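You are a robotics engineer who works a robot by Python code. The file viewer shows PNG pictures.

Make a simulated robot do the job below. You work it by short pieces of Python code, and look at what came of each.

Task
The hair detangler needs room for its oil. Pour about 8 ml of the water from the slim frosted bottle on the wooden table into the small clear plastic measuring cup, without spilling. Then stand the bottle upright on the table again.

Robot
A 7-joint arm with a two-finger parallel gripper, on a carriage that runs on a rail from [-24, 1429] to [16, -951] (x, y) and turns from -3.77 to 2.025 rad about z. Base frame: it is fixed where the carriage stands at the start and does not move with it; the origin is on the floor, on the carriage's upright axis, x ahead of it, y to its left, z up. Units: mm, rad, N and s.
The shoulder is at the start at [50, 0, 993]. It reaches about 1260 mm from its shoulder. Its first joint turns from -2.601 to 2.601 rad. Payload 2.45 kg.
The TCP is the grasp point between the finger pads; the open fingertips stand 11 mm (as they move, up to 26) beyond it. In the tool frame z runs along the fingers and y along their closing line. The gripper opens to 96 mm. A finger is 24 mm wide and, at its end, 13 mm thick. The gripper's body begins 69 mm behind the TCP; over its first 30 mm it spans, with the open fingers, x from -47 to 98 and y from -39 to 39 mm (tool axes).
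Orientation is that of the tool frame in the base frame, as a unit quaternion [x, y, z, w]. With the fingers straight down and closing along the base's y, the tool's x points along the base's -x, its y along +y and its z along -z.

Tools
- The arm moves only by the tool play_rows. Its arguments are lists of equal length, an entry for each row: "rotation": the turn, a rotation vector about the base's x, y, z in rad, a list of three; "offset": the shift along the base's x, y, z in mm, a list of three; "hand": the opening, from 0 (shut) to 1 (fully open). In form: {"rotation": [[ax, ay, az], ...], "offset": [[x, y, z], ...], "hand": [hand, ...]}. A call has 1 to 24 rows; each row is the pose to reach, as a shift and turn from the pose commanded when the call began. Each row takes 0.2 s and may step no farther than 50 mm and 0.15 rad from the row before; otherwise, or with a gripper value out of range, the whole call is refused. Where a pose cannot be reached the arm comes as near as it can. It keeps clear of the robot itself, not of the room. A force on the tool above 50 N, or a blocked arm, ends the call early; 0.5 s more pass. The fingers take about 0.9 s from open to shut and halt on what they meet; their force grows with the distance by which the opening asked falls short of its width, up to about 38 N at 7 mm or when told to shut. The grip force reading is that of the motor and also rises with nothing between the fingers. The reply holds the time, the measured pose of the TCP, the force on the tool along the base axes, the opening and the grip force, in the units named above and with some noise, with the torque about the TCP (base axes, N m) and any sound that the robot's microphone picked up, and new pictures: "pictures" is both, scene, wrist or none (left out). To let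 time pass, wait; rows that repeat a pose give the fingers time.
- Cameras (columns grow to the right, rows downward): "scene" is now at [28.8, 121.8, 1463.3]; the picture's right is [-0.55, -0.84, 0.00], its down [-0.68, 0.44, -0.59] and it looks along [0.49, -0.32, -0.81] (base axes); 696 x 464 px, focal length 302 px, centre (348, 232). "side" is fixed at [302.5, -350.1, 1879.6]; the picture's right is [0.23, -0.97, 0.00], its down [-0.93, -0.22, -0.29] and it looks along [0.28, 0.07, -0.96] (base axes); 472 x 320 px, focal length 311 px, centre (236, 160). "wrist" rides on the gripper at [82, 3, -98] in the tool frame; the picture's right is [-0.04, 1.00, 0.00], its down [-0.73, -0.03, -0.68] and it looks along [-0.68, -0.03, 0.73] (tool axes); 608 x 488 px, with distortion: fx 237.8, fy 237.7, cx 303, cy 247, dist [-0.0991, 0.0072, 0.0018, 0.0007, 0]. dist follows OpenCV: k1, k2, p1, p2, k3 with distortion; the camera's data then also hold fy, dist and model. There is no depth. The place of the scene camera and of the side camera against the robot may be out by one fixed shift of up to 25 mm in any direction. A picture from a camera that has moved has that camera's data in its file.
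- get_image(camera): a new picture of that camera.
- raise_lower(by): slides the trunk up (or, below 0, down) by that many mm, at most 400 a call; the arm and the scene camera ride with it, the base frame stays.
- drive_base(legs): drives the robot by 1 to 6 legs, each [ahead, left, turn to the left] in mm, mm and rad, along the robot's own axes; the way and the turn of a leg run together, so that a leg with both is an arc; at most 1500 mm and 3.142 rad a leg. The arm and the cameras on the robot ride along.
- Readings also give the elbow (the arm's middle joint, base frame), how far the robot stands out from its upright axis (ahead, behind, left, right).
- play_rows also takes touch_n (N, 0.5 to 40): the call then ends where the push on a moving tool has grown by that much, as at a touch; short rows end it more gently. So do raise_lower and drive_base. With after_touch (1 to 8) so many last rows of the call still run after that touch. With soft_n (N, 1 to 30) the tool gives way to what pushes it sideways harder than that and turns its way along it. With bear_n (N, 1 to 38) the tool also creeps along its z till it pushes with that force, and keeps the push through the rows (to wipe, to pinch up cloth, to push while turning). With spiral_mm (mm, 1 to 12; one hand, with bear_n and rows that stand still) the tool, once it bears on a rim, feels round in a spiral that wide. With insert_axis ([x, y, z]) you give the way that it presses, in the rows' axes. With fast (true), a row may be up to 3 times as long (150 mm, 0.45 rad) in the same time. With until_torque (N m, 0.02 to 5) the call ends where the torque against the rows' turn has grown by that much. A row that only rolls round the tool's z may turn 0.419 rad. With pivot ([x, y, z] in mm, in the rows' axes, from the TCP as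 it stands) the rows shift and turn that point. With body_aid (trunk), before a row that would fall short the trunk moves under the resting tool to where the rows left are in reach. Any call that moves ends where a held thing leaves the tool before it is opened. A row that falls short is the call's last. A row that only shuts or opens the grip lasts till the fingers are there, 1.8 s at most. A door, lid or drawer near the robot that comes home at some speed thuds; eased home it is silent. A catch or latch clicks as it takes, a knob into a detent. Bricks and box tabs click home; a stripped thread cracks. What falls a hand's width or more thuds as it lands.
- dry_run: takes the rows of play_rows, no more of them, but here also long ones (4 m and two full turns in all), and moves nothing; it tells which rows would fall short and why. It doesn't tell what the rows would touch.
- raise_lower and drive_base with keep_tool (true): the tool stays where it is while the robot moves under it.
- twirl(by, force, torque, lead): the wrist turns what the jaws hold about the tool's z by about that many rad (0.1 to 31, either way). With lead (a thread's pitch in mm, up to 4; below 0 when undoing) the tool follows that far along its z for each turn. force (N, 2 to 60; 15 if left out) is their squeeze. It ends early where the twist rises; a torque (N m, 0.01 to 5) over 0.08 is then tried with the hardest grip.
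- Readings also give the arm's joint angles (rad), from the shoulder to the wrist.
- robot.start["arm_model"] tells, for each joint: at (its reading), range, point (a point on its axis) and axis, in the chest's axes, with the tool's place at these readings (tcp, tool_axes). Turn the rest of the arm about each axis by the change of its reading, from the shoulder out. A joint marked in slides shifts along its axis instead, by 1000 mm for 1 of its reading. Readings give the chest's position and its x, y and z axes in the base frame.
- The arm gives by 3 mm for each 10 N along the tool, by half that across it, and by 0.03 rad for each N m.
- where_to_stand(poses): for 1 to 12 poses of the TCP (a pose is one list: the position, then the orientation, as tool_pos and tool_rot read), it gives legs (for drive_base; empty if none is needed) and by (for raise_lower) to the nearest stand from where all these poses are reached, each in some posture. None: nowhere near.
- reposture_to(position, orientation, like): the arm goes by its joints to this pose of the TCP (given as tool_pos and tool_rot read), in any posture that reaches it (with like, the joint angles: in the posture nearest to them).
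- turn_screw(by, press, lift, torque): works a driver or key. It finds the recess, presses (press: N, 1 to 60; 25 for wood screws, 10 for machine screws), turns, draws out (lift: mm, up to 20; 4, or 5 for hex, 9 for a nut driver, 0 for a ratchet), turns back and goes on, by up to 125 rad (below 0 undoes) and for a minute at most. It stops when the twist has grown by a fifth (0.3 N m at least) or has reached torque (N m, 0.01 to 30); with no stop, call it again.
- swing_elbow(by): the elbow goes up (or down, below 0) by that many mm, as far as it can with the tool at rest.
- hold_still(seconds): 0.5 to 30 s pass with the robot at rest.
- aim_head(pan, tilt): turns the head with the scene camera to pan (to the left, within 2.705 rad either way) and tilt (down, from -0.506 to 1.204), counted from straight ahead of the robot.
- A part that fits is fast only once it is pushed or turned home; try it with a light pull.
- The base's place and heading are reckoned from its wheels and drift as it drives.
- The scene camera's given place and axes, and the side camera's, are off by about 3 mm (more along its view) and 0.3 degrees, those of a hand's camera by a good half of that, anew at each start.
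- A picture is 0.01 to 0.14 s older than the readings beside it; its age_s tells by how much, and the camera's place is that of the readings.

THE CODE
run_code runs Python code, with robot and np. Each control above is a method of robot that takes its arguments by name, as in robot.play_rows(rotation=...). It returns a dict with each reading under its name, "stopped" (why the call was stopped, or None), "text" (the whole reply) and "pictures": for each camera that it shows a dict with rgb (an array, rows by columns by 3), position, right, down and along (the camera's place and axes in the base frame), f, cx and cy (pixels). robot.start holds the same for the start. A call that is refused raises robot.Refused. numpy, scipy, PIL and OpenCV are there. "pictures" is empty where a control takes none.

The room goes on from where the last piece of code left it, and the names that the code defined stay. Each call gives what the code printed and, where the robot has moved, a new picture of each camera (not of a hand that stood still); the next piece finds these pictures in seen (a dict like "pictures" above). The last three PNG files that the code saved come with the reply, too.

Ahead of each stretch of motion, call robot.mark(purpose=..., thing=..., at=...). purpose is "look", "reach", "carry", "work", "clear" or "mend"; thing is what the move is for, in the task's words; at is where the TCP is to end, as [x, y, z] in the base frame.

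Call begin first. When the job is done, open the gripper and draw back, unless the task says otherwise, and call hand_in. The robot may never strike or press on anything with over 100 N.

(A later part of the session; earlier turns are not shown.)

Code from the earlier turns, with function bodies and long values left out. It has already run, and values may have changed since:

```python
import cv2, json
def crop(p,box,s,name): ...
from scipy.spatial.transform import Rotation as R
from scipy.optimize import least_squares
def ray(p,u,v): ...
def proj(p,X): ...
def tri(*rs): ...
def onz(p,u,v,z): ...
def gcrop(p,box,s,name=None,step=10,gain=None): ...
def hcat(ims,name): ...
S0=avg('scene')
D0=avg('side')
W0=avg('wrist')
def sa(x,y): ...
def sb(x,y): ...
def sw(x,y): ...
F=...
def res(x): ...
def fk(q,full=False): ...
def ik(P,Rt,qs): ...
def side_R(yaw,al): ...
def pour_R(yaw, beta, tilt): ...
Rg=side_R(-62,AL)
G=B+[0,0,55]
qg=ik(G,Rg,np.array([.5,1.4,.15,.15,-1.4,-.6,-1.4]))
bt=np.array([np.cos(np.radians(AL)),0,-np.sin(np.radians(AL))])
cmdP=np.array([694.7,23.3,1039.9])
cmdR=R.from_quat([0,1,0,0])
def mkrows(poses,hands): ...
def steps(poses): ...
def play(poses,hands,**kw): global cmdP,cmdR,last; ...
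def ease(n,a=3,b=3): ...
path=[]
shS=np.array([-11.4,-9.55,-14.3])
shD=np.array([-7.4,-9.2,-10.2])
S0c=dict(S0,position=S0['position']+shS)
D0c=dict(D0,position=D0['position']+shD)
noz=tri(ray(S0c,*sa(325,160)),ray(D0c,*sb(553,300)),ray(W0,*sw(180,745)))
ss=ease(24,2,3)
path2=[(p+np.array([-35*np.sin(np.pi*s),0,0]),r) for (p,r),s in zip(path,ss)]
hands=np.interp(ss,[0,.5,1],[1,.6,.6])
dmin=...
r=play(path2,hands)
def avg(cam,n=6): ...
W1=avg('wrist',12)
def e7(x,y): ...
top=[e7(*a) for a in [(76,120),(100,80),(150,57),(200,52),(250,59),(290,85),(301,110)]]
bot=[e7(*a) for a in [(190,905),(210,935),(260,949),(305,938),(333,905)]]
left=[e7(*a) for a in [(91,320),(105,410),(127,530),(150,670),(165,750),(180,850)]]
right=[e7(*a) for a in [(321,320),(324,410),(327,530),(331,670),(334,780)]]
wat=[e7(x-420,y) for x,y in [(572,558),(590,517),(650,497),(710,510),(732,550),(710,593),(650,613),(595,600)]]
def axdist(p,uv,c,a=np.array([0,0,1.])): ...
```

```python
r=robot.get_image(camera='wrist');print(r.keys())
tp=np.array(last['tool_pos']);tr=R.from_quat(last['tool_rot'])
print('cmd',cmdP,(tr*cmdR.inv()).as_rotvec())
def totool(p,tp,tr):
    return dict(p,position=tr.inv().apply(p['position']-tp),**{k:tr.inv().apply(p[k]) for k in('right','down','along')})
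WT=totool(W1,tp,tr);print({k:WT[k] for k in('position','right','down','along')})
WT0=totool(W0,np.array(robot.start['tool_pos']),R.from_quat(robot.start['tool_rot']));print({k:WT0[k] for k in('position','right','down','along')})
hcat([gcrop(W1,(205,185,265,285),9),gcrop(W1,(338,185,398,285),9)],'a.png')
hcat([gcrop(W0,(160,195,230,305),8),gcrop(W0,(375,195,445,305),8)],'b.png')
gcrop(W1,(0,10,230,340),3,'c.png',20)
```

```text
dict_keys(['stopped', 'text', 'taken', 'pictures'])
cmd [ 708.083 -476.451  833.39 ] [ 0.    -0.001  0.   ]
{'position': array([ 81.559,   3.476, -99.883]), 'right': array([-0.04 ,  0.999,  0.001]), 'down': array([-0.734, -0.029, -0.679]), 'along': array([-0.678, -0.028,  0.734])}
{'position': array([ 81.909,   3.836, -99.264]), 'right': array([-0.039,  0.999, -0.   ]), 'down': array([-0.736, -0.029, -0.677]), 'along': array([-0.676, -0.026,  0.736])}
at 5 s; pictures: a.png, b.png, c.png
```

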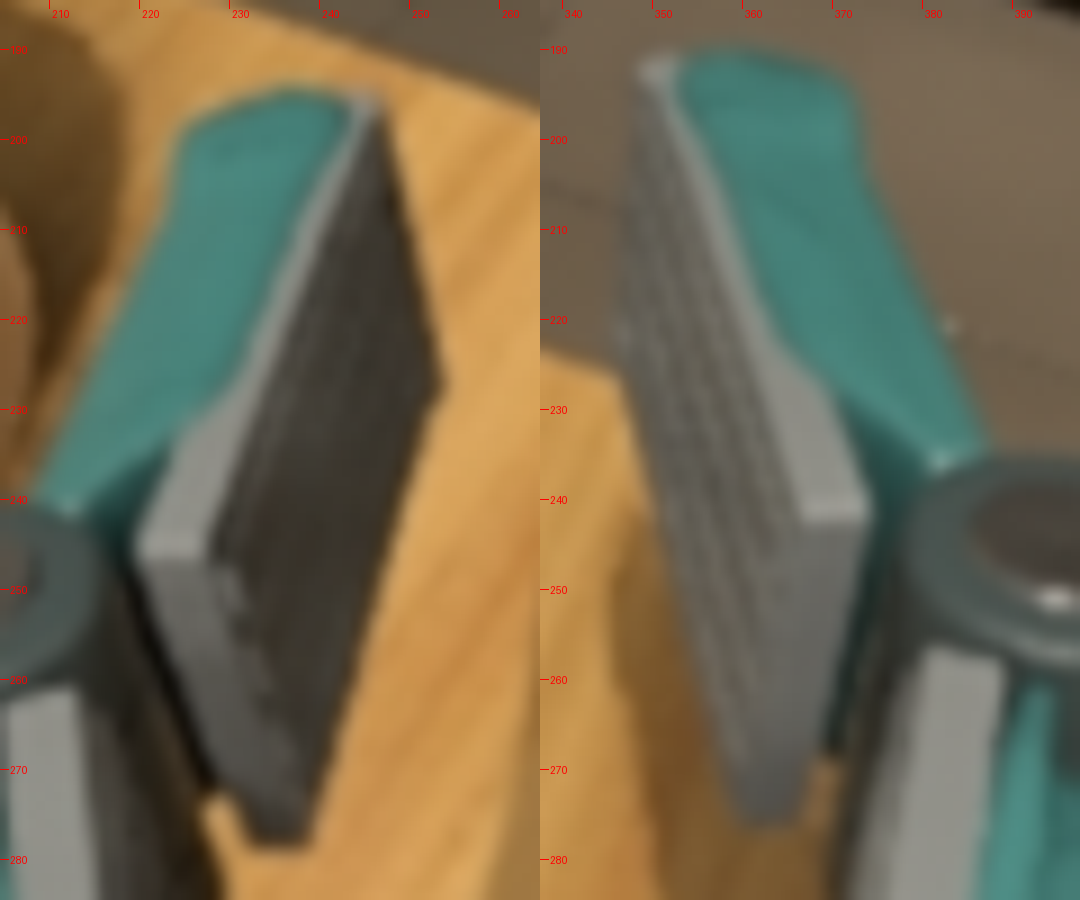

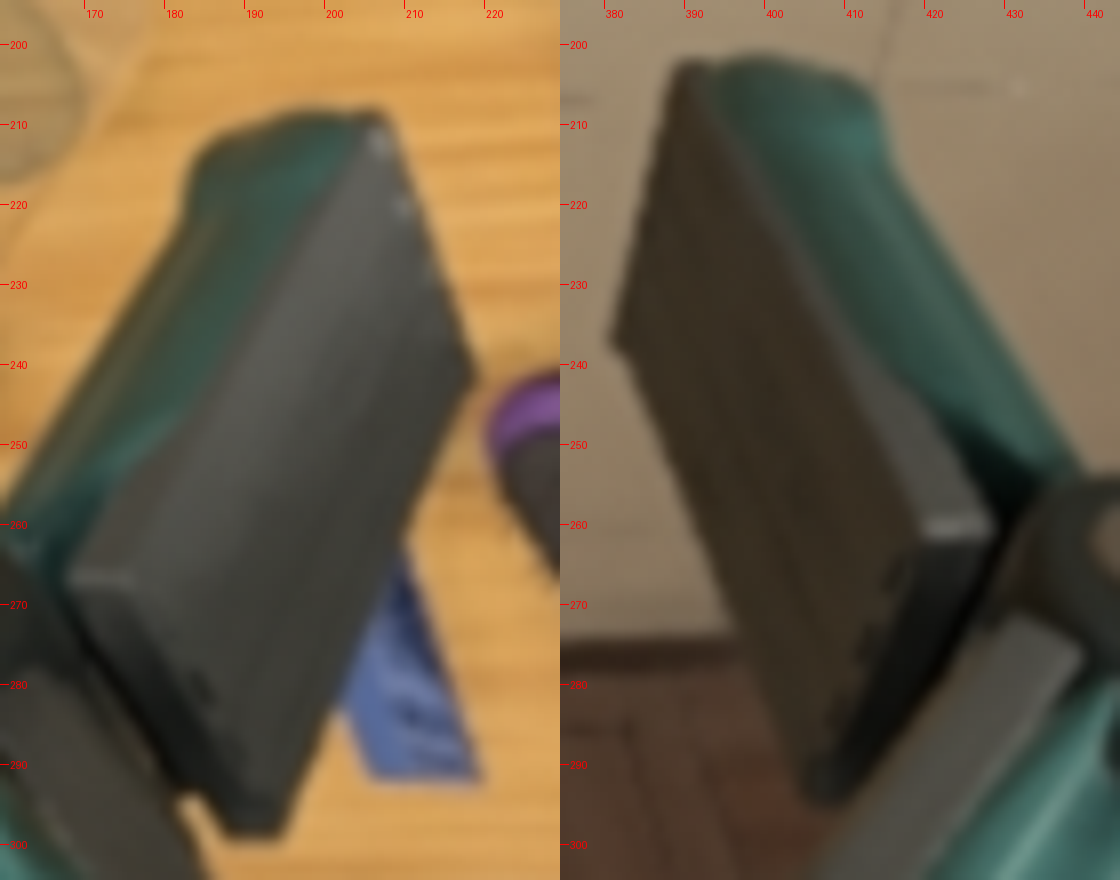

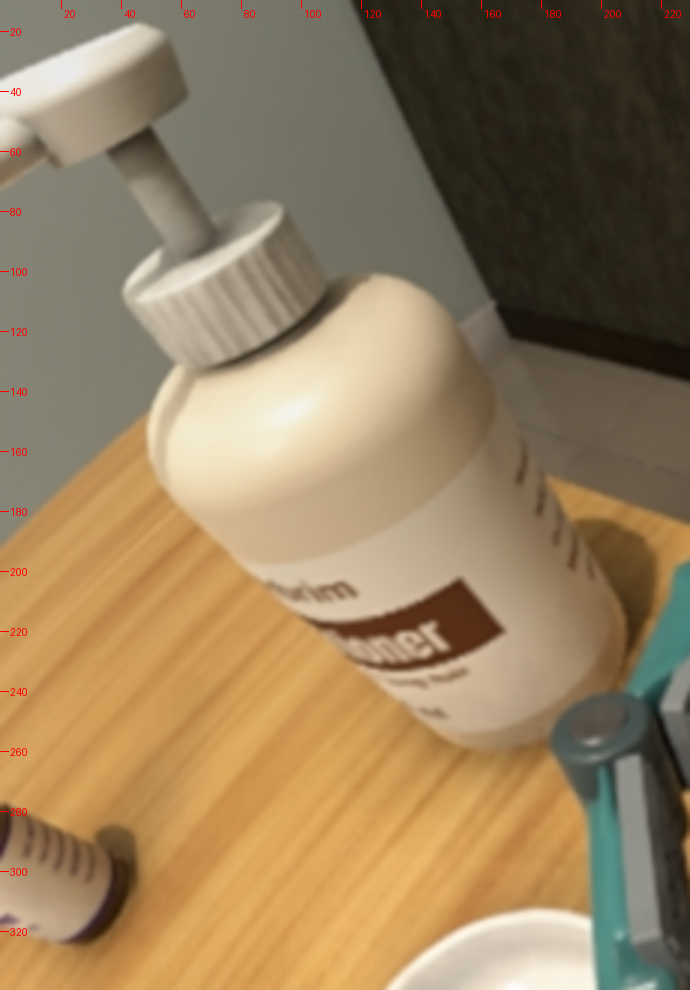

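```python
pads=[(57.1,(247,194.8),(348.6,191.3)),(57.1,(254,227.5),(345.7,224.5)),(57.1,(227.5,246.3),(366.5,242)),(57.1,(238.8,279),(360.5,276.3)),
      (96,(207.6,208.3),(388.8,202.3)),(96,(219,241.7),(380.8,237)),(96,(175.8,267),(420,261)),(96,(194.5,299.5),(405.8,295))]
def ony(p,uv,y):
    o,d=ray(p,*uv);return o+d*(y-o[1])/d[1]
for w,l,r_ in pads:
    o,dl=ray(WT,*l);o,dr=ray(WT,*r_)
    t=np.linalg.lstsq(np.c_[-dl,dr],[0,w,0],rcond=None)[0]
    print(w,o+t[0]*dl,o+t[1]*dr)
# bundle
F2={k:list(v)+[None] for k,v in F.items() if k not in('cornerNR',)}
F2['btop'][3]=(286.5,108);F2['bbot'][3]=(296.5,218.7);F2['leaf2'][3]=(587.5,437.5);F2['leaf2'][1]=(275.5,211.8)
F2['pk1']=[None,(272,183.5),(6,67),(471,441)]
F2['pk2']=[None,(282,198),(8,35),(536.5,395.5)]
F2['pump'][3]=(24,31)
def adj(p,dt,dr,tool=None):
    if tool is not None: dt=tool.apply(dt);dr=tool.apply(dr)
    Q=R.from_rotvec(dr)
    return dict(p,position=p['position']+dt,**{k:Q.apply(p[k]) for k in('right','down','along')})
R00=R.from_quat([0,1,0,0])
def cams(x):
    return [adj(S0,x[0:3]*14+x[3:6]*3,x[6:9]*.004),adj(D0,x[0:3]*14+x[9:12]*3,x[12:15]*.004),
      adj(W0,x[15:18]*1.5,x[18:21]*.003,R00),adj(W1,x[15:18]*1.5,x[18:21]*.003,tr)]
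keys=list(F2)
def res(x):
    cs=cams(x);o=[]
    for i,k in enumerate(keys):
        X=x[21+3*i:24+3*i]
        for j,(p,u) in enumerate(zip(cs,F2[k])):
            if u is not None:o+=list((proj(p,X)[0]-u)/([.5,.5,.8,1.5 if k!='pump' else 6][j]))
    return np.r_[o,x[:21]]
x0=np.r_[np.zeros(21),np.ravel([tri(*[ray(p,*u) for p,u in zip((S0c,D0c,W0,W1),F2[k]) if u is not None])[0] for k in keys])]
s=least_squares(res,x0);print(s.x[:21].reshape(-1,3),np.std(s.fun));xb=s.x
for i,k in enumerate(keys):print(k,s.x[21+3*i:24+3*i])
```

```text
57.1 [ 14.441 -30.973  17.657] [14.352 26.127 17.606]
57.1 [ -8.581 -30.906  17.039] [-8.536 26.194 17.074]
57.1 [ 16.954 -30.468 -28.136] [ 17.018  26.632 -28.078]
57.1 [ -3.83  -30.367 -28.383] [ -3.923  26.732 -28.494]
96 [ 14.239 -50.45    5.811] [14.112 45.55   5.73 ]
96 [ -9.392 -50.616   5.48 ] [-9.459 45.384  5.422]
96 [ 15.306 -50.116 -37.673] [ 15.179  45.884 -37.808]
96 [ -6.472 -50.126 -37.984] [ -6.504  45.874 -38.03 ]
[[ 0.125 -0.228 -1.111]
 [-0.226 -0.591 -0.26 ]
 [-0.327 -0.054 -0.877]
 [ 0.253  0.542  0.022]
 [ 0.398  1.278  0.052]
 [-3.047  0.211 -2.302]
 [ 1.978  2.718  0.955]] 2.38819022048333
btop [ 746.804 -532.775  860.628]
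bbot [ 739.657 -526.974  765.336]
cuptop [ 371.81  -272.507  798.527]
cupbot [ 372.518 -273.083  758.284]
leaf1 [ 645.763 -380.51   764.684]
leaf2 [ 471.811 -455.424  752.638]
cornerFR [1187.455 -531.108  763.825]
cornerFL [1179.822  -45.863  762.789]
bowl [ 743.971 -369.481  788.307]
pump [ 844.897 -466.514  933.577]
funnel [ 674.423 -203.928  818.096]
oil [ 924.755 -326.683  838.044]
pk1 [ 565.582 -423.865  767.524]
pk2 [ 512.477 -466.803  720.928]
at 5 s; pictures: none, as the robot has not moved
```

```python
F2['pk2'][2]=None
F2['pk3']=[None,(261,191.5),(8,35),None]
keys=list(F2)
def res(x):
    cs=cams(x);o=[]
    for i,k in enumerate(keys):
        X=x[21+3*i:24+3*i]
        for j,(p,u) in enumerate(zip(cs,F2[k])):
            if u is not None:o+=list((proj(p,X)[0]-u)/([.5,.5,.8,1.2 if k!='pump' else 6][j]))
    wt=adj(WT,x[15:18]*1.5,x[18:21]*.003)
    for i,(w,l,r_) in enumerate(pads):
        oo,dl=ray(wt,*l);oo,dr=ray(wt,*r_)
        t=np.linalg.lstsq(np.c_[-dl,dr],[0,w,0],rcond=None)[0]
        m=oo+(t[0]*dl+t[1]*dr)/2
        o+=[m[1]/.4,(m[0]-(11.5 if i%2==0 else -11.5))/2.5]
    o+=list((x[21:23]-x[24:26])/.5)
    return np.r_[o,x[:21]]
x0=np.r_[np.zeros(21),np.ravel([tri(*[ray(p,*u) for p,u in zip((S0c,D0c,W0,W1),F2[k]) if u is not None])[0] for k in keys])]
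s=least_squares(res,x0);print(s.x[:21].reshape(-1,3),np.std(s.fun));xb=s.x
for i,k in enumerate(keys):print(k,s.x[21+3*i:24+3*i])
W1c=cams(xb)[3]
for zt in (744,746,748,750,752,754):
    def f(x):
        c=x[:2];o=[]
        for uv in left+right:o.append(axdist(W1c,uv,[*c,0])-x[2])
        for uv in bot:o.append(np.linalg.norm(onz(W1c,*uv,zt+.5)[:2]-c)-x[2])
        for uv in top:o.append(np.linalg.norm(onz(W1c,*uv,zt+x[3])[:2]-c)-x[4])
        for uv in wat:o.append(np.linalg.norm(onz(W1c,*uv,zt+x[5])[:2]-c)-x[6])
        return o
    s=least_squares(f,[744,-544,11,106,9,60,10]);print(zt,s.x,np.std(s.fun),np.pi*s.x[6]**2*s.x[5]/1000)
```

```text
[[-0.152 -0.273 -1.183]
 [-0.119 -0.163 -0.014]
 [-0.503  0.443 -0.1  ]
 [ 0.087  0.104 -0.239]
 [ 0.062 -0.058  0.646]
 [-2.028  1.186 -0.142]
 [-1.338 -0.308 -0.166]] 0.4555206483115903
btop [ 745.276 -534.496  860.528]
bbot [ 745.257 -534.458  752.095]
cuptop [ 372.767 -275.674  790.002]
cupbot [ 373.605 -276.357  749.047]
leaf1 [ 650.454 -383.485  752.109]
leaf2 [ 470.033 -456.311  753.695]
cornerFR [1201.318 -535.22   752.397]
cornerFL [1190.602  -42.212  755.47 ]
bowl [ 750.073 -372.288  776.496]
pump [ 850.116 -469.15   926.793]
funnel [ 678.4   -204.446  805.717]
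oil [ 933.139 -328.543  828.09 ]
pk1 [ 564.549 -424.342  761.26 ]
pk2 [ 522.622 -469.124  759.013]
pk3 [ 528.024 -391.03   759.411]
744 [ 747.976 -538.557   11.025  114.953    9.892   63.035    9.45 ] 0.20036831246792602 17.683710946571935
746 [ 747.161 -537.271   10.91   113.763    9.79    62.385    9.351] 0.1982849703738185 17.139252188561567
748 [ 746.345 -535.985   10.795  112.573    9.687   61.735    9.253] 0.19620162827970072 16.606085097135924
750 [ 745.529 -534.699   10.681  111.383    9.584   61.085    9.155] 0.194118286185513 16.084091349077127
752 [ 744.713 -533.413   10.566  110.193    9.481   60.434    9.057] 0.19203494409136518 15.57315262210143
754 [ 743.897 -532.127   10.452  109.003    9.378   59.784    8.958] 0.1899516019971881 15.073150599634076
at 5 s; pictures: none, as the robot has not moved
```

```python
from scipy.spatial.transform import Slerp
def line(P,Rt,n,a=2,b=2):
    sl=Slerp([0,1],R.concatenate([cmdR,Rt]))
    return [(cmdP+(np.array(P)-cmdP)*s,sl(min(s,1))) for s in ease(n,a,b)]
G=np.array([745.3,-534.5,807.])
robot.mark(purpose='reach',thing='slim frosted bottle',at=G.tolist())
r=play(line(G,Rg,7),np.linspace(.6,.48,7));print(r['text'])
W2=avg('wrist',12);tp2=np.array(r['tool_pos']);tr2=R.from_quat(r['tool_rot'])
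hcat([gcrop(W2,(245,100,345,295),5),gcrop(W2,(245,100,345,295),5,gain=(140,215))],'a.png')
```

```text
time_s: 7.5
tool_pos: [745.1, -534.4, 805.3]
tool_rot: [0.689, -0.414, 0.51, 0.306]
wrist_force: [0.1, -0.6, -0.7]
ft_torque: [-0.01, -0.03, -0.03]
grip_width: 45.1
grasp_force: 0.1
joint angles: [0.531, 1.395, 0.122, 0.122, -1.288, -0.546, -1.719]
elbow: [562.7, -300.3, 888.3]
joints allow a turn about the tool's z of: [4.712, -1.222]
trunk travel left (down, up): [-498.0, 212.0]
robot x, y, heading: [1.8, 3.0, -0.0]
stands out: [789.0, 218.0, 1641.0, 1163.0]
chest position: [0.3, 0.8, 993.3]
chest axes: [[1.0, 0.0, 0.0], [0.0, 1.0, 0.0], [0.0, 0.0, 1.0]]
head pan, tilt: [-0.579, 0.937]
at 8 s; pictures: scene, wrist, side, a.png
```

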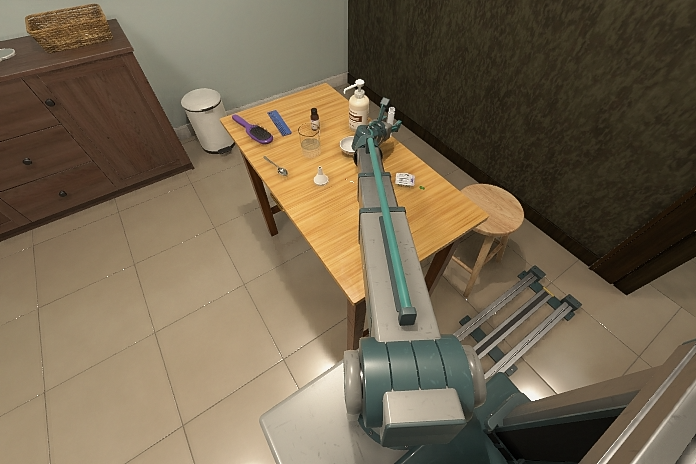

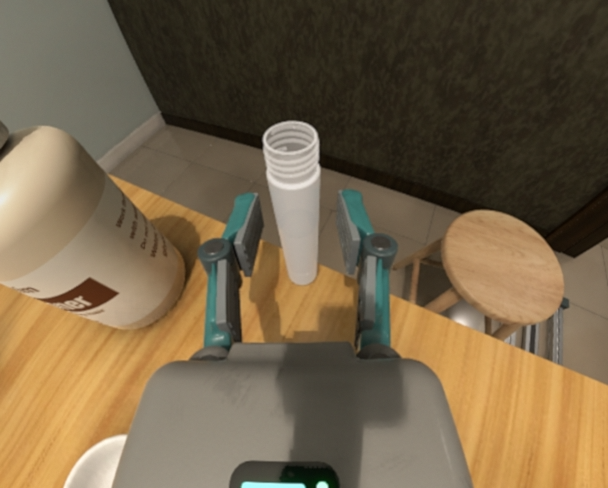

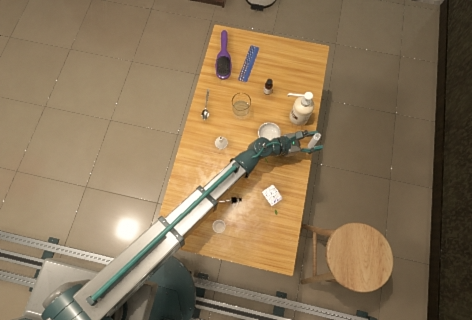

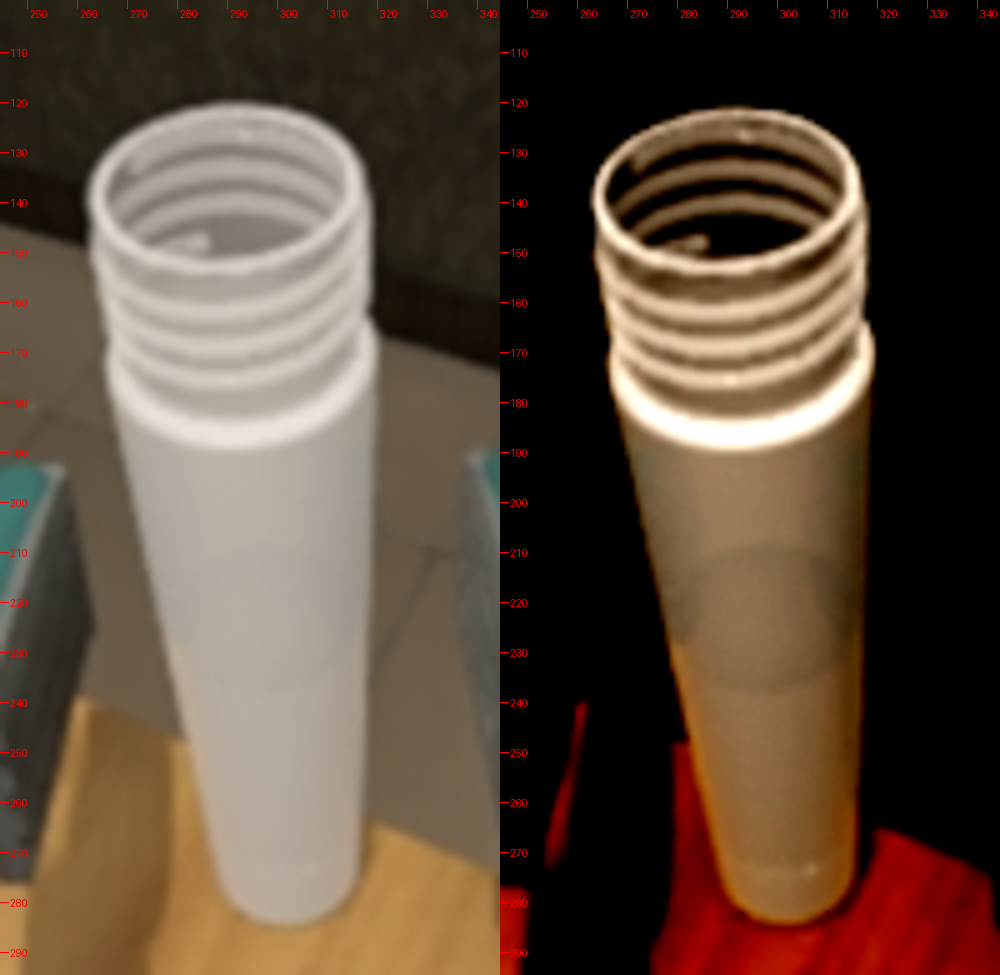

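```python
def e5(x,y):return (245+x/5-.5,100+y/5-.5)
top2=[e5(*a) for a in [(88,198),(105,157),(160,117),(238,101),(310,115),(352,150),(366,185)]]
bot2=[e5(*a) for a in [(220,885),(245,915),(288,926),(330,914),(355,880)]]
left2=[e5(*a) for a in [(118,420),(137,510),(163,630),(188,745),(207,830)]]
right2=[e5(*a) for a in [(378,420),(374,510),(369,630),(364,745),(361,810)]]
wat2=[e5(x-500,y) for x,y in [(678,620),(700,568),(770,543),(835,565),(858,615),(835,665),(768,692),(705,672)]]
inn2=[e5(*a) for a in [(105,198),(228,257),(347,187),(238,117)]]
def wadj(p,tr):return adj(p,xb[15:18]*1.5,xb[18:21]*.003,tr)
W2c=wadj(W2,tr2)
def f(x):
    c=x[:2];o=[];zt=x[7]
    for W,(l,r_,b,t,w) in ((W1c,(left,right,bot,top,wat)),(W2c,(left2,right2,bot2,top2,wat2))):
        for uv in l+r_:o.append(axdist(W,uv,[*c,0])-x[2])
        for uv in b:o.append(np.linalg.norm(onz(W,*uv,zt+.5)[:2]-c)-x[2])
        for uv in t:o.append(np.linalg.norm(onz(W,*uv,zt+x[3])[:2]-c)-x[4])
        for uv in w:o.append(np.linalg.norm(onz(W,*uv,zt+x[5])[:2]-c)-x[6])
    for uv in inn2:o.append(np.linalg.norm(onz(W2c,*uv,zt+x[3])[:2]-c)-x[8])
    return o
s=least_squares(f,[744,-544,11,106,9,60,10,750,8]);print(s.x,np.std(s.fun),np.pi*s.x[6]**2*s.x[5]/1000);bf=s.x
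def hitcyl(p,uv,c,r):
    o,d=ray(p,*uv);e=o[:2]-c;a=d[:2]@d[:2];b=e@d[:2];D=b*b-a*(e@e-r*r);return [(o+d*(-b+sg*np.sqrt(D))/a)[2] for sg in(-1,1)]
print('band',np.array(hitcyl(W2c,(301,274.3),bf[:2],bf[6]))-bf[7],np.array(hitcyl(W1c,(296,217.3),bf[:2],bf[6]))-bf[7])
print('shoulder',np.array(hitcyl(W2c,(292,189),bf[:2],bf[2]))-bf[7])
print('in tool',tr2.inv().apply(np.r_[bf[:2],tp2[2]]-tp2))
def hp(p,box,s,name=None,sig=4,k=20):
    g=p['f32'].mean(2);h=cv2.GaussianBlur(g,(0,0),.6)-cv2.GaussianBlur(g,(1,0),0,sigmaY=sig)
    a=np.clip(128+k*h,0,255).astype(np.uint8)
    return gcrop(dict(rgb=np.dstack([a]*3)),box,s,name)
hcat([hp(W2,(265,195,325,290),10),hp(W1,(270,145,315,235),10)],'a.png')
```

```text
[ 745.79  -534.044   10.586  110.932    9.571   60.955    9.241  750.528
    8.082] 0.5088410261934997 16.35237324502504
band [ 15.972 -25.176] [14.068 -9.991]
shoulder [96.05  74.546]
in tool [ 0.002 -0.776  0.01 ]
at 8 s; pictures: a.png
```

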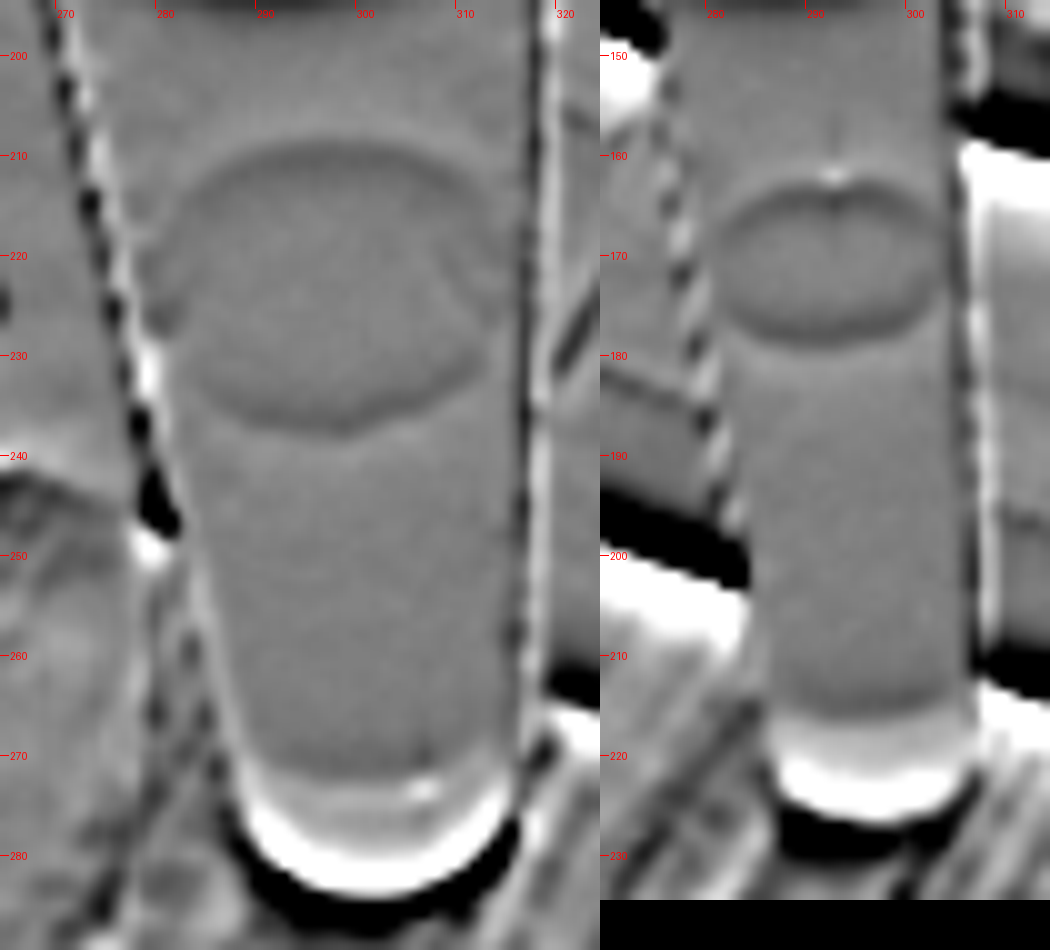

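```python
G=G+[.5,.3,0]
robot.mark(purpose='reach',thing='slim frosted bottle',at=G.tolist())
r=play([(G,Rg)]*4,[.36,.27,.225,.185]);print(r['text'])
W3=avg('wrist',12);tp3=np.array(r['tool_pos']);tr3=R.from_quat(r['tool_rot'])
hcat([gcrop(W3,(245,100,345,295),5),hp(W3,(245,100,345,295),5)],'a.png')
```

```text
time_s: 9.3
tool_pos: [746.4, -533.2, 807.1]
tool_rot: [0.689, -0.414, 0.51, 0.306]
wrist_force: [1.7, 0.1, 0.2]
mean force: [-0.16, 0.08, 0.19]
ft_torque: [0.04, 0.0, 0.0]
grip_width: 20.1
grasp_force: 8.9
joint angles: [0.531, 1.395, 0.122, 0.122, -1.29, -0.548, -1.719]
elbow: [562.7, -300.3, 888.3]
joints allow a turn about the tool's z of: [4.712, -1.222]
trunk travel left (down, up): [-498.0, 212.0]
robot x, y, heading: [1.8, 3.0, -0.0]
stands out: [779.0, 218.0, 1641.0, 1163.0]
chest position: [0.3, 0.8, 993.3]
chest axes: [[1.0, 0.0, 0.0], [0.0, 1.0, 0.0], [0.0, 0.0, 1.0]]
head pan, tilt: [-0.579, 0.937]
at 9 s; pictures: scene, wrist, side, a.png
```

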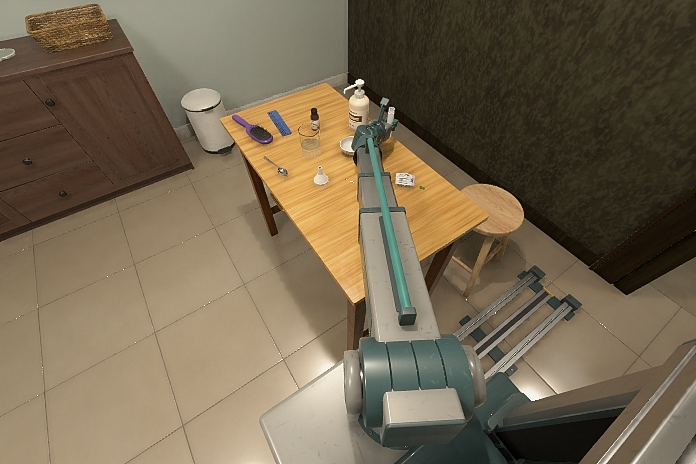

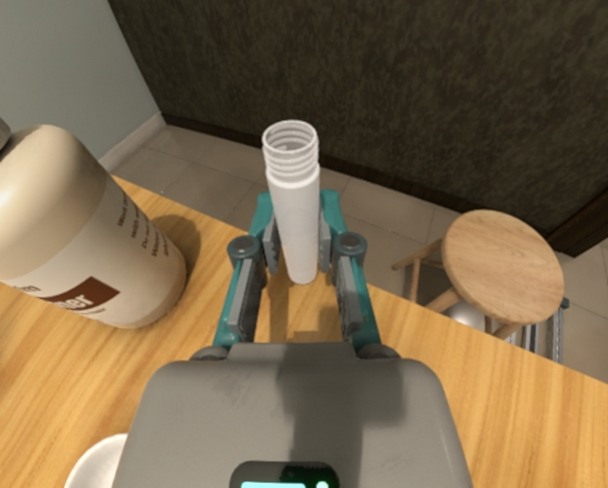

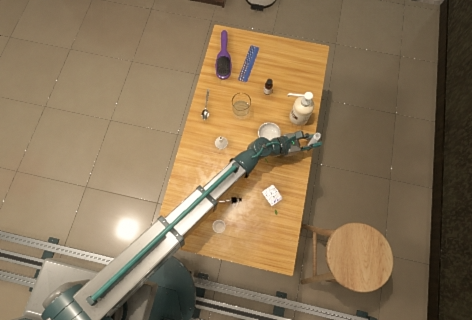

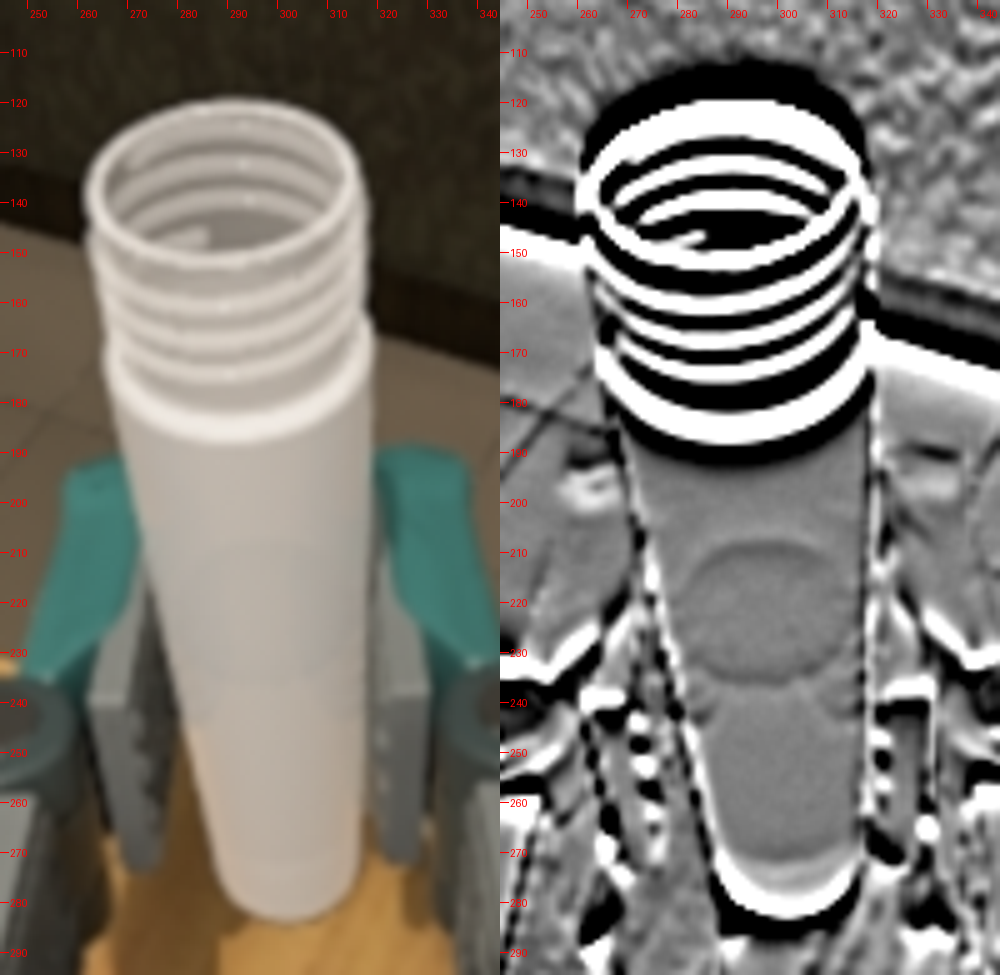

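```python
def Vret(th,head=0,ri=9.35,rn=8.3):
    s=np.arange(1.25,111,.5);rr=np.where(s<96.5,ri,rn);t=np.radians(th)
    # level relative to axis at station s
    u=(-rn*np.sin(t)+head+(111-s)*np.cos(t))/np.sin(t)
    a=np.clip(u/rr,-1,1);return np.sum(rr**2*(np.pi-np.arccos(a)+a*np.sqrt(1-a*a)))*.5/1000
for th in (60,70,75,78,80,81,82,83,84,85,86,87,88,89,90):print(th,[round(Vret(th,h),1) for h in(0,1,2,3)])
C=np.array([373,-276,750.5]);ZT=750.5
HB=56.0;LM=111-HB   # TCP above the bottle's foot, mouth above the TCP
chest=np.array([0,0,993.3+120])
for yaw in (-120,-125,-130):
  for beta in (25,30):
    q=qg
    for t in (40,60,80,90):
        Rt=pour_R(yaw,beta,t);mouth=C+[0,0,57+max(0,80-t)*1.2];P=mouth-Rt.apply(bt*(LM+4))
        q=ik(P,Rt,q);low=min((P+Rt.apply([x,y,z]))[2] for x,y,z in[(x,y,-69) for x in(-47,98) for y in(-39,39)]+[(x,y,z) for x in(-12,12) for y,z in((24,26),(-24,26),(33,-25),(-33,-25))])-ZT
        print(yaw,beta,t,q,fk(q,1)[2][5].round(),round(low))
```

```text
60 [np.float64(26.0), np.float64(26.5), np.float64(26.9), np.float64(27.3)]
70 [np.float64(23.7), np.float64(24.4), np.float64(25.1), np.float64(25.8)]
75 [np.float64(21.5), np.float64(22.5), np.float64(23.4), np.float64(24.3)]
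78 [np.float64(19.3), np.float64(20.5), np.float64(21.7), np.float64(22.8)]
80 [np.float64(17.1), np.float64(18.6), np.float64(20.0), np.float64(21.3)]
81 [np.float64(15.6), np.float64(17.3), np.float64(18.8), np.float64(20.3)]
82 [np.float64(13.9), np.float64(15.7), np.float64(17.4), np.float64(19.1)]
83 [np.float64(12.1), np.float64(13.9), np.float64(15.7), np.float64(17.6)]
84 [np.float64(10.2), np.float64(12.0), np.float64(13.9), np.float64(15.8)]
85 [np.float64(8.3), np.float64(10.1), np.float64(12.0), np.float64(13.9)]
86 [np.float64(6.5), np.float64(8.2), np.float64(10.0), np.float64(12.0)]
87 [np.float64(4.7), np.float64(6.4), np.float64(8.1), np.float64(10.0)]
88 [np.float64(3.1), np.float64(4.6), np.float64(6.3), np.float64(8.1)]
89 [np.float64(1.7), np.float64(3.0), np.float64(4.6), np.float64(6.3)]
90 [np.float64(0.6), np.float64(1.6), np.float64(3.0), np.float64(4.6)]
-120 25 40 [ 0.299  1.189  0.036  0.036 -0.966 -1.68  -0.332] [ 523. -146.  915.] 25
-120 25 60 [ 0.287  1.162  0.026  0.026 -1.027 -1.514 -0.002] [ 502. -133.  909.] 15
-120 25 80 [ 0.272  1.112  0.017  0.017 -1.146 -1.375  0.368] [ 476. -119.  894.] 13
-120 25 90 [ 0.263  1.099  0.01   0.01  -1.221 -1.332  0.551] [ 463. -111.  895.] 23
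-120 30 40 [ 0.32   1.214  0.039  0.039 -0.898 -1.706 -0.329] [ 529. -159.  925.] 25
-120 30 60 [ 0.308  1.192  0.027  0.027 -0.95  -1.515 -0.016] [ 504. -145.  923.] 15
-120 30 80 [ 0.292  1.141  0.014  0.014 -1.067 -1.343  0.342] [ 475. -128.  910.] 12
-120 30 90 [ 0.282  1.127  0.006  0.006 -1.146 -1.284  0.524] [ 459. -118.  911.] 22
-125 25 40 [ 0.318  1.199  0.043  0.043 -0.937 -1.738 -0.303] [ 533. -159.  915.] 25
-125 25 60 [ 0.304  1.173  0.033  0.033 -1.    -1.576  0.023] [ 513. -145.  909.] 15
-125 25 80 [ 0.284  1.125  0.024  0.024 -1.116 -1.442  0.385] [ 490. -129.  894.] 13
-125 25 90 [ 0.273  1.113  0.017  0.017 -1.189 -1.402  0.563] [ 477. -120.  895.] 23
-125 30 40 [ 0.34   1.223  0.046  0.046 -0.87  -1.761 -0.295] [ 539. -173.  925.] 25
-125 30 60 [ 0.325  1.202  0.033  0.033 -0.925 -1.574  0.015] [ 515. -157.  923.] 15
-125 30 80 [ 0.304  1.153  0.02   0.02  -1.04  -1.409  0.366] [ 487. -137.  910.] 12
-125 30 90 [ 0.291  1.141  0.012  0.012 -1.118 -1.354  0.542] [ 472. -127.  911.] 22
-130 25 40 [ 0.339  1.208  0.049  0.049 -0.907 -1.793 -0.272] [ 543. -174.  915.] 25
-130 25 60 [ 0.321  1.184  0.04   0.04  -0.973 -1.635  0.05 ] [ 524. -158.  909.] 15
-130 25 80 [ 0.299  1.137  0.031  0.031 -1.086 -1.506  0.404] [ 502. -139.  894.] 13
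-130 25 90 [ 0.286  1.127  0.024  0.024 -1.158 -1.469  0.576] [ 490. -129.  895.] 23
-130 30 40 [ 0.361  1.231  0.052  0.052 -0.84  -1.813 -0.259] [ 547. -188.  925.] 25
-130 30 60 [ 0.343  1.211  0.039  0.039 -0.899 -1.631  0.047] [ 525. -169.  923.] 15
-130 30 80 [ 0.317  1.165  0.027  0.027 -1.014 -1.473  0.391] [ 499. -147.  910.] 12
-130 30 90 [ 0.303  1.153  0.019  0.019 -1.09  -1.421  0.563] [ 485. -136.  911.] 22
at 9 s; pictures: none, as the robot has not moved
```

```python
YAW=-125;BETA=27
mdir=np.array([np.cos(np.radians(YAW-90)),np.sin(np.radians(YAW-90)),0]);print(mdir)
def ppose(t,h,back=5):
    Rt=pour_R(YAW,BETA,t);return C+[0,0,h]-mdir*back-Rt.apply(bt*LM),Rt
Pp,Rp=ppose(55,125,15)
robot.mark(purpose='carry',thing='slim frosted bottle',at=Pp.tolist())
r=robot.raise_lower(by=120);print(r['text'])
assert not r['stopped'] and r['grip_width']>19
cmdP=cmdP+[0,0,120]
path=line(Pp,Rp,22,5,6)
for p,rr in path:print(p.round(),(p-rr.apply(bt*HB)).round(),round(np.degrees(np.arccos(rr.apply(bt)[2]))))
print(steps(path));d=robot.dry_run(**mkrows(path,.15));print(d['text'])
assert 'every row is in reach' in d['text']
r=play(path,.15);print(r['text'])
W4=avg('wrist',10);tp4=np.array(r['tool_pos']);tr4=R.from_quat(r['tool_rot']);print(cmdP,(tr4*cmdR.inv()).as_rotvec())
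```

```text
[-0.819  0.574  0.   ]
time_s: 11.3
tool_pos: [745.8, -533.9, 925.7]
tool_rot: [0.689, -0.414, 0.51, 0.306]
wrist_force: [0.1, 0.8, -0.9]
ft_torque: [-0.03, 0.0, 0.03]
grip_width: 20.1
grasp_force: 8.8
joint angles: [0.531, 1.391, 0.122, 0.122, -1.295, -0.546, -1.712]
elbow: [563.3, -301.9, 1004.7]
trunk travel left (down, up): [-618.0, 92.0]
robot x, y, heading: [1.8, 3.0, -0.0]
stands out: [779.0, 218.0, 1641.0, 1163.0]
chest position: [0.3, 0.4, 1116.2]
chest axes: [[1.0, 0.0, 0.0], [0.0, 1.0, 0.0], [0.0, 0.0, 1.0]]
head pan, tilt: [-0.579, 0.937]
[ 743. -532.  926.] [ 743. -532.  870.] 1
[ 736. -527.  924.] [ 738. -527.  869.] 2
[ 726. -521.  922.] [ 730. -520.  866.] 4
[ 713. -512.  919.] [ 719. -511.  863.] 6
[ 697. -500.  914.] [ 706. -500.  859.] 9
[ 677. -487.  909.] [ 690. -486.  855.] 13
[ 658. -473.  904.] [ 673. -474.  851.] 16
[ 638. -460.  899.] [ 657. -461.  847.] 20
[ 618. -446.  894.] [ 641. -449.  843.] 24
[ 599. -432.  889.] [ 624. -437.  839.] 27
[ 579. -419.  884.] [ 607. -425.  836.] 31
[ 559. -405.  879.] [ 590. -413.  833.] 34
[ 540. -392.  874.] [ 572. -402.  830.] 37
[ 520. -378.  869.] [ 554. -391.  826.] 40
[ 501. -365.  864.] [ 536. -380.  824.] 44
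[ 481. -351.  859.] [ 518. -369.  821.] 47
[ 464. -340.  855.] [ 501. -360.  818.] 49
[ 450. -330.  851.] [ 488. -352.  816.] 51
[ 439. -322.  848.] [ 477. -346.  814.] 53
[ 431. -316.  846.] [ 468. -341.  813.] 54
[ 425. -312.  845.] [ 463. -338.  812.] 55
[ 422. -310.  844.] [ 460. -337.  812.] 55
(np.float64(24.369708720063265), 0.10822166580321688)
every row is in reach
time_s: 16.1
tool_pos: [422.1, -310.3, 843.5]
tool_rot: [0.035, 0.872, -0.408, -0.27]
wrist_force: [0.5, -0.9, -0.4]
ft_torque: [0.03, 0.0, 0.01]
grip_width: 20.1
grasp_force: 20.7
joint angles: [0.321, 1.265, 0.035, 0.035, -0.956, -1.656, -0.126]
elbow: [440.1, -127.4, 985.1]
joints allow a turn about the tool's z of: [3.142, -2.793]
trunk travel left (down, up): [-618.0, 92.0]
robot x, y, heading: [1.8, 3.0, -0.0]
stands out: [582.0, 218.0, 1641.0, 1163.0]
chest position: [0.3, 0.4, 1115.9]
chest axes: [[1.0, 0.0, 0.0], [0.0, 1.0, 0.0], [0.0, 0.0, 1.0]]
head pan, tilt: [-0.579, 0.937]
[ 422.193 -310.445  843.953] [-0.     0.003 -0.002]
at 16 s; pictures: scene, wrist, side
```

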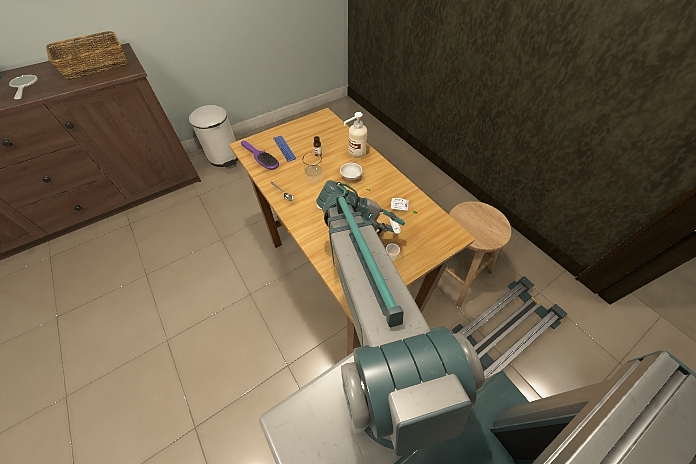

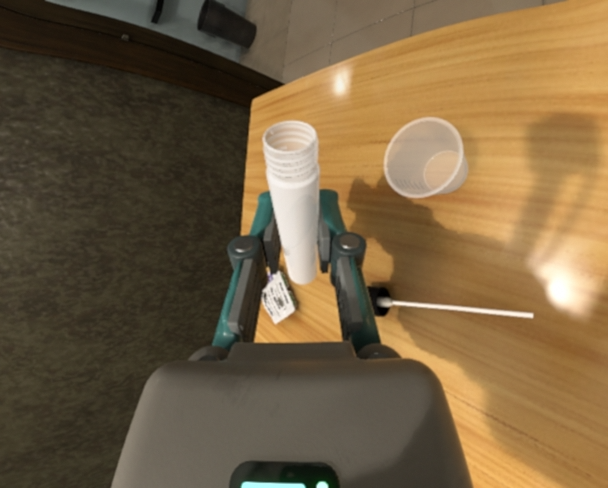

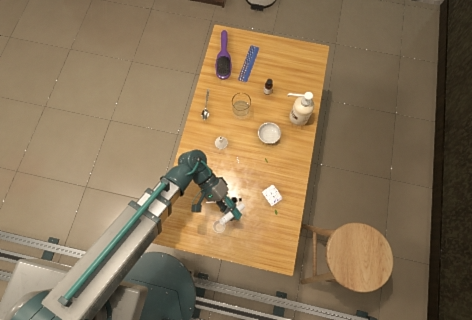

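```python
W4c=wadj(W4,tr4)
gcrop(W4,(375,108,478,208),10,'a.png',gain=(90,230))
gcrop(W4,(340,265,430,335),8,'b.png')
hcat([gcrop(W4,(245,100,345,295),5),hp(W4,(245,100,345,295),5)],'c.png')
cs=cams(xb)
print('collar',tri(ray(cs[0],*sa(513,724)),ray(cs[1],*sb(337,720))),'top',tri(ray(cs[0],*sa(535,702)),ray(cs[1],*sb(362,718))),onz(W4c,380,301,761),onz(W4c,533,316,755))
```

```text
collar (array([ 476.774, -302.732,  760.345]), [0.0, 0.0]) top (array([ 483.386, -324.136,  761.222]), [0.2, 0.2]) [ 475.459 -296.172  761.   ] [ 448.59  -205.576  755.   ]
at 16 s; pictures: a.png, b.png, c.png
```

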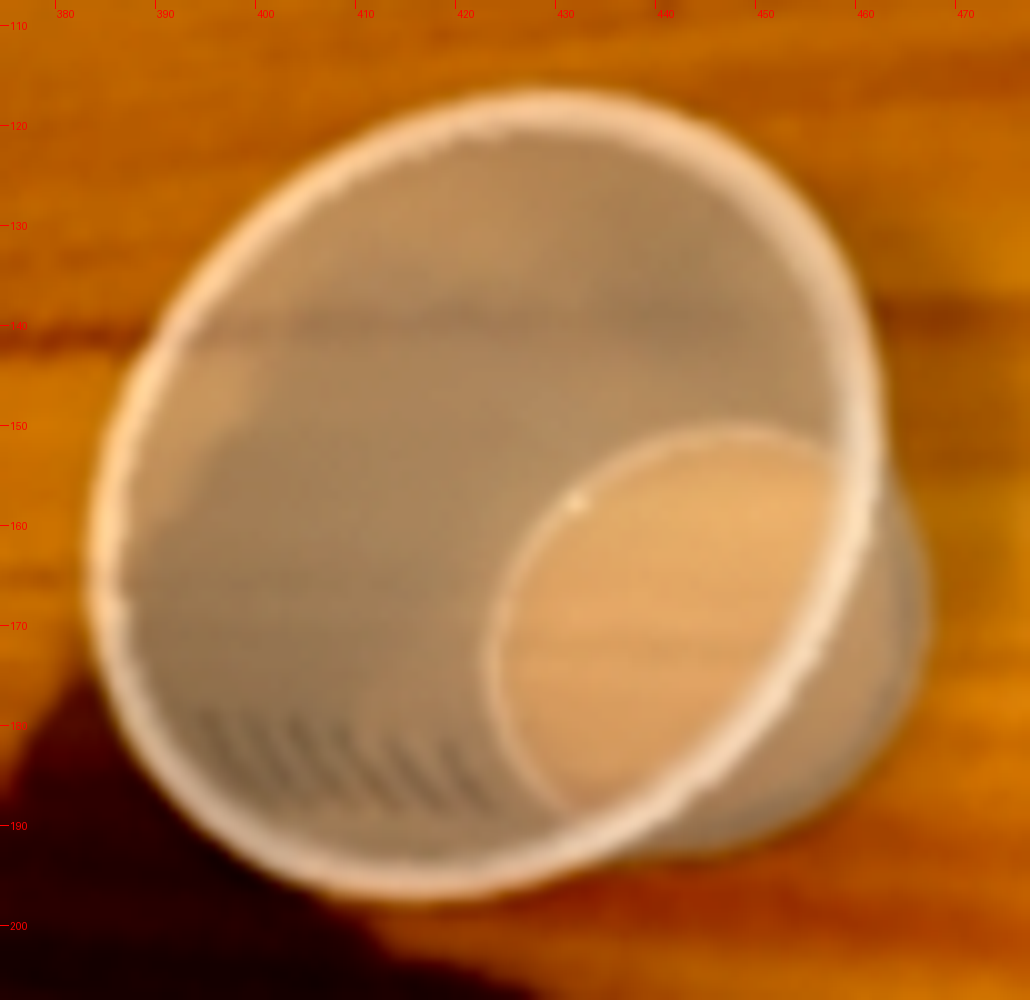

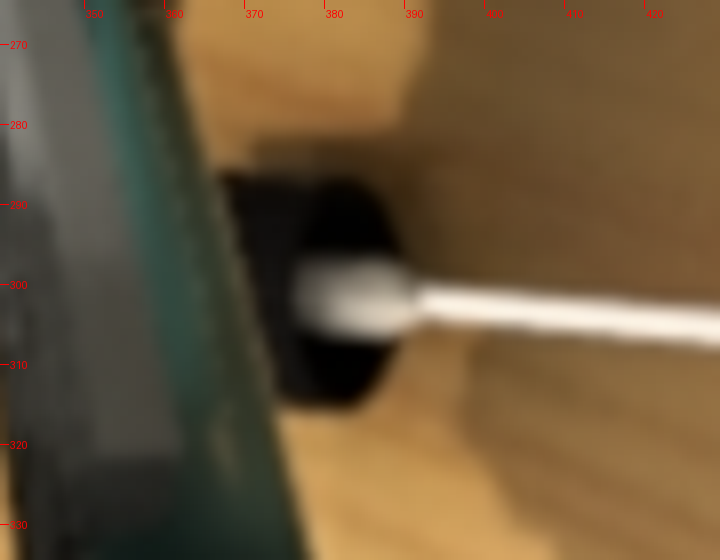

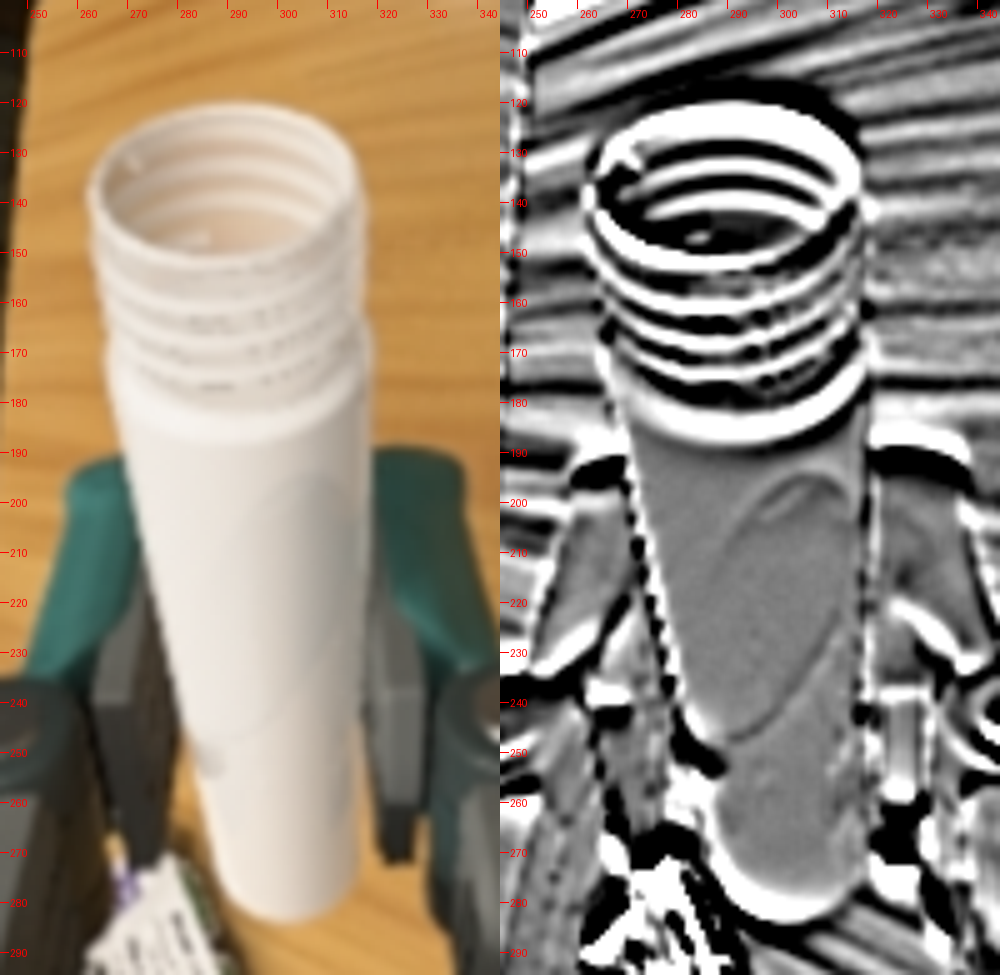

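```python
def e10(x,y):return (375+x/10-.5,108+y/10-.5)
rim4=[e10(*a) for a in [(86,570),(100,450),(160,322),(260,205),(400,117),(555,87),(700,118),(820,215),(880,360),(880,510),(820,660),(720,775),(590,862),(420,903),(260,870),(150,775),(100,670)]]
bot4=[e10(*a) for a in [(910,505),(933,600),(915,705),(850,790),(750,848),(680,860)]]
flo4=[e10(*a) for a in [(565,815),(510,760),(480,665),(500,570),(570,485),(650,437),(740,421),(820,440)]]
def f(x):
    c=x[:2];o=[]
    for uv in rim4:o.append(np.linalg.norm(onz(W4c,*uv,ZT+x[2])[:2]-c)-x[3])
    for uv in bot4:o.append(np.linalg.norm(onz(W4c,*uv,ZT+.5)[:2]-c)-x[4])
    for uv in flo4:o.append(np.linalg.norm(onz(W4c,*uv,ZT+x[6])[:2]-c)-x[5])
    return o+[(x[6]-1.5)/3]
s=least_squares(f,[373,-276,40,21,16,15,1.5]);print(s.x,np.std(s.fun));cf=s.x
WTc=adj(WT,xb[15:18]*1.5,xb[18:21]*.003)
print(proj(WTc,bt*LM),proj(W4c,tp4+tr4.apply(bt*LM)))
```

```text
[ 373.948 -274.075   42.897   21.993   14.971   14.084    1.507] 0.09330226335357468
[[289.879 136.355]] [[285.882 141.984]]
at 16 s; pictures: none, as the robot has not moved
```

```python
C=np.array([373.7,-274.5,ZT])
def tiltpath(t0,t1,h0,h1,b0,b1,n,a=2,b=2):
    return [ppose(t0+(t1-t0)*s,h0+(h1-h0)*s,b0+(b1-b0)*s) for s in ease(n,a,b)]
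robot.mark(purpose='work',thing='pour water from the slim frosted bottle into the measuring cup',at=ppose(85,64,8)[0].tolist())
r=play(tiltpath(55,77,125,66,15,8,11,2,5),.15);print(r['text'])
def snap(n=8):
    W=avg('wrist',n);trr=R.from_quat(last['tool_rot']);Wc=wadj(W,trr)
    print('tilt',np.degrees(np.arccos(trr.apply(bt)[2])).round(2));return Wc
W5=snap()
gcrop(W5,(250,85,470,235),5,'a.png',gain=(70,245))
```

```text
time_s: 18.9
tool_pos: [423.7, -308.3, 803.7]
tool_rot: [0.128, 0.853, -0.491, -0.124]
wrist_force: [0.7, 0.1, -0.4]
ft_torque: [-0.01, 0.02, 0.01]
grip_width: 20.1
grasp_force: 21.2
joint angles: [0.291, 1.155, 0.024, 0.024, -1.063, -1.457, 0.314]
elbow: [408.4, -107.4, 948.7]
joints allow a turn about the tool's z of: [2.618, -3.316]
trunk travel left (down, up): [-618.0, 92.0]
robot x, y, heading: [1.8, 3.0, -0.0]
stands out: [550.0, 218.0, 1641.0, 1163.0]
chest position: [0.3, 0.4, 1115.9]
chest axes: [[1.0, 0.0, 0.0], [0.0, 1.0, 0.0], [0.0, 0.0, 1.0]]
head pan, tilt: [-0.579, 0.937]
tilt 77.02
at 19 s; pictures: scene, wrist, side, a.png
```

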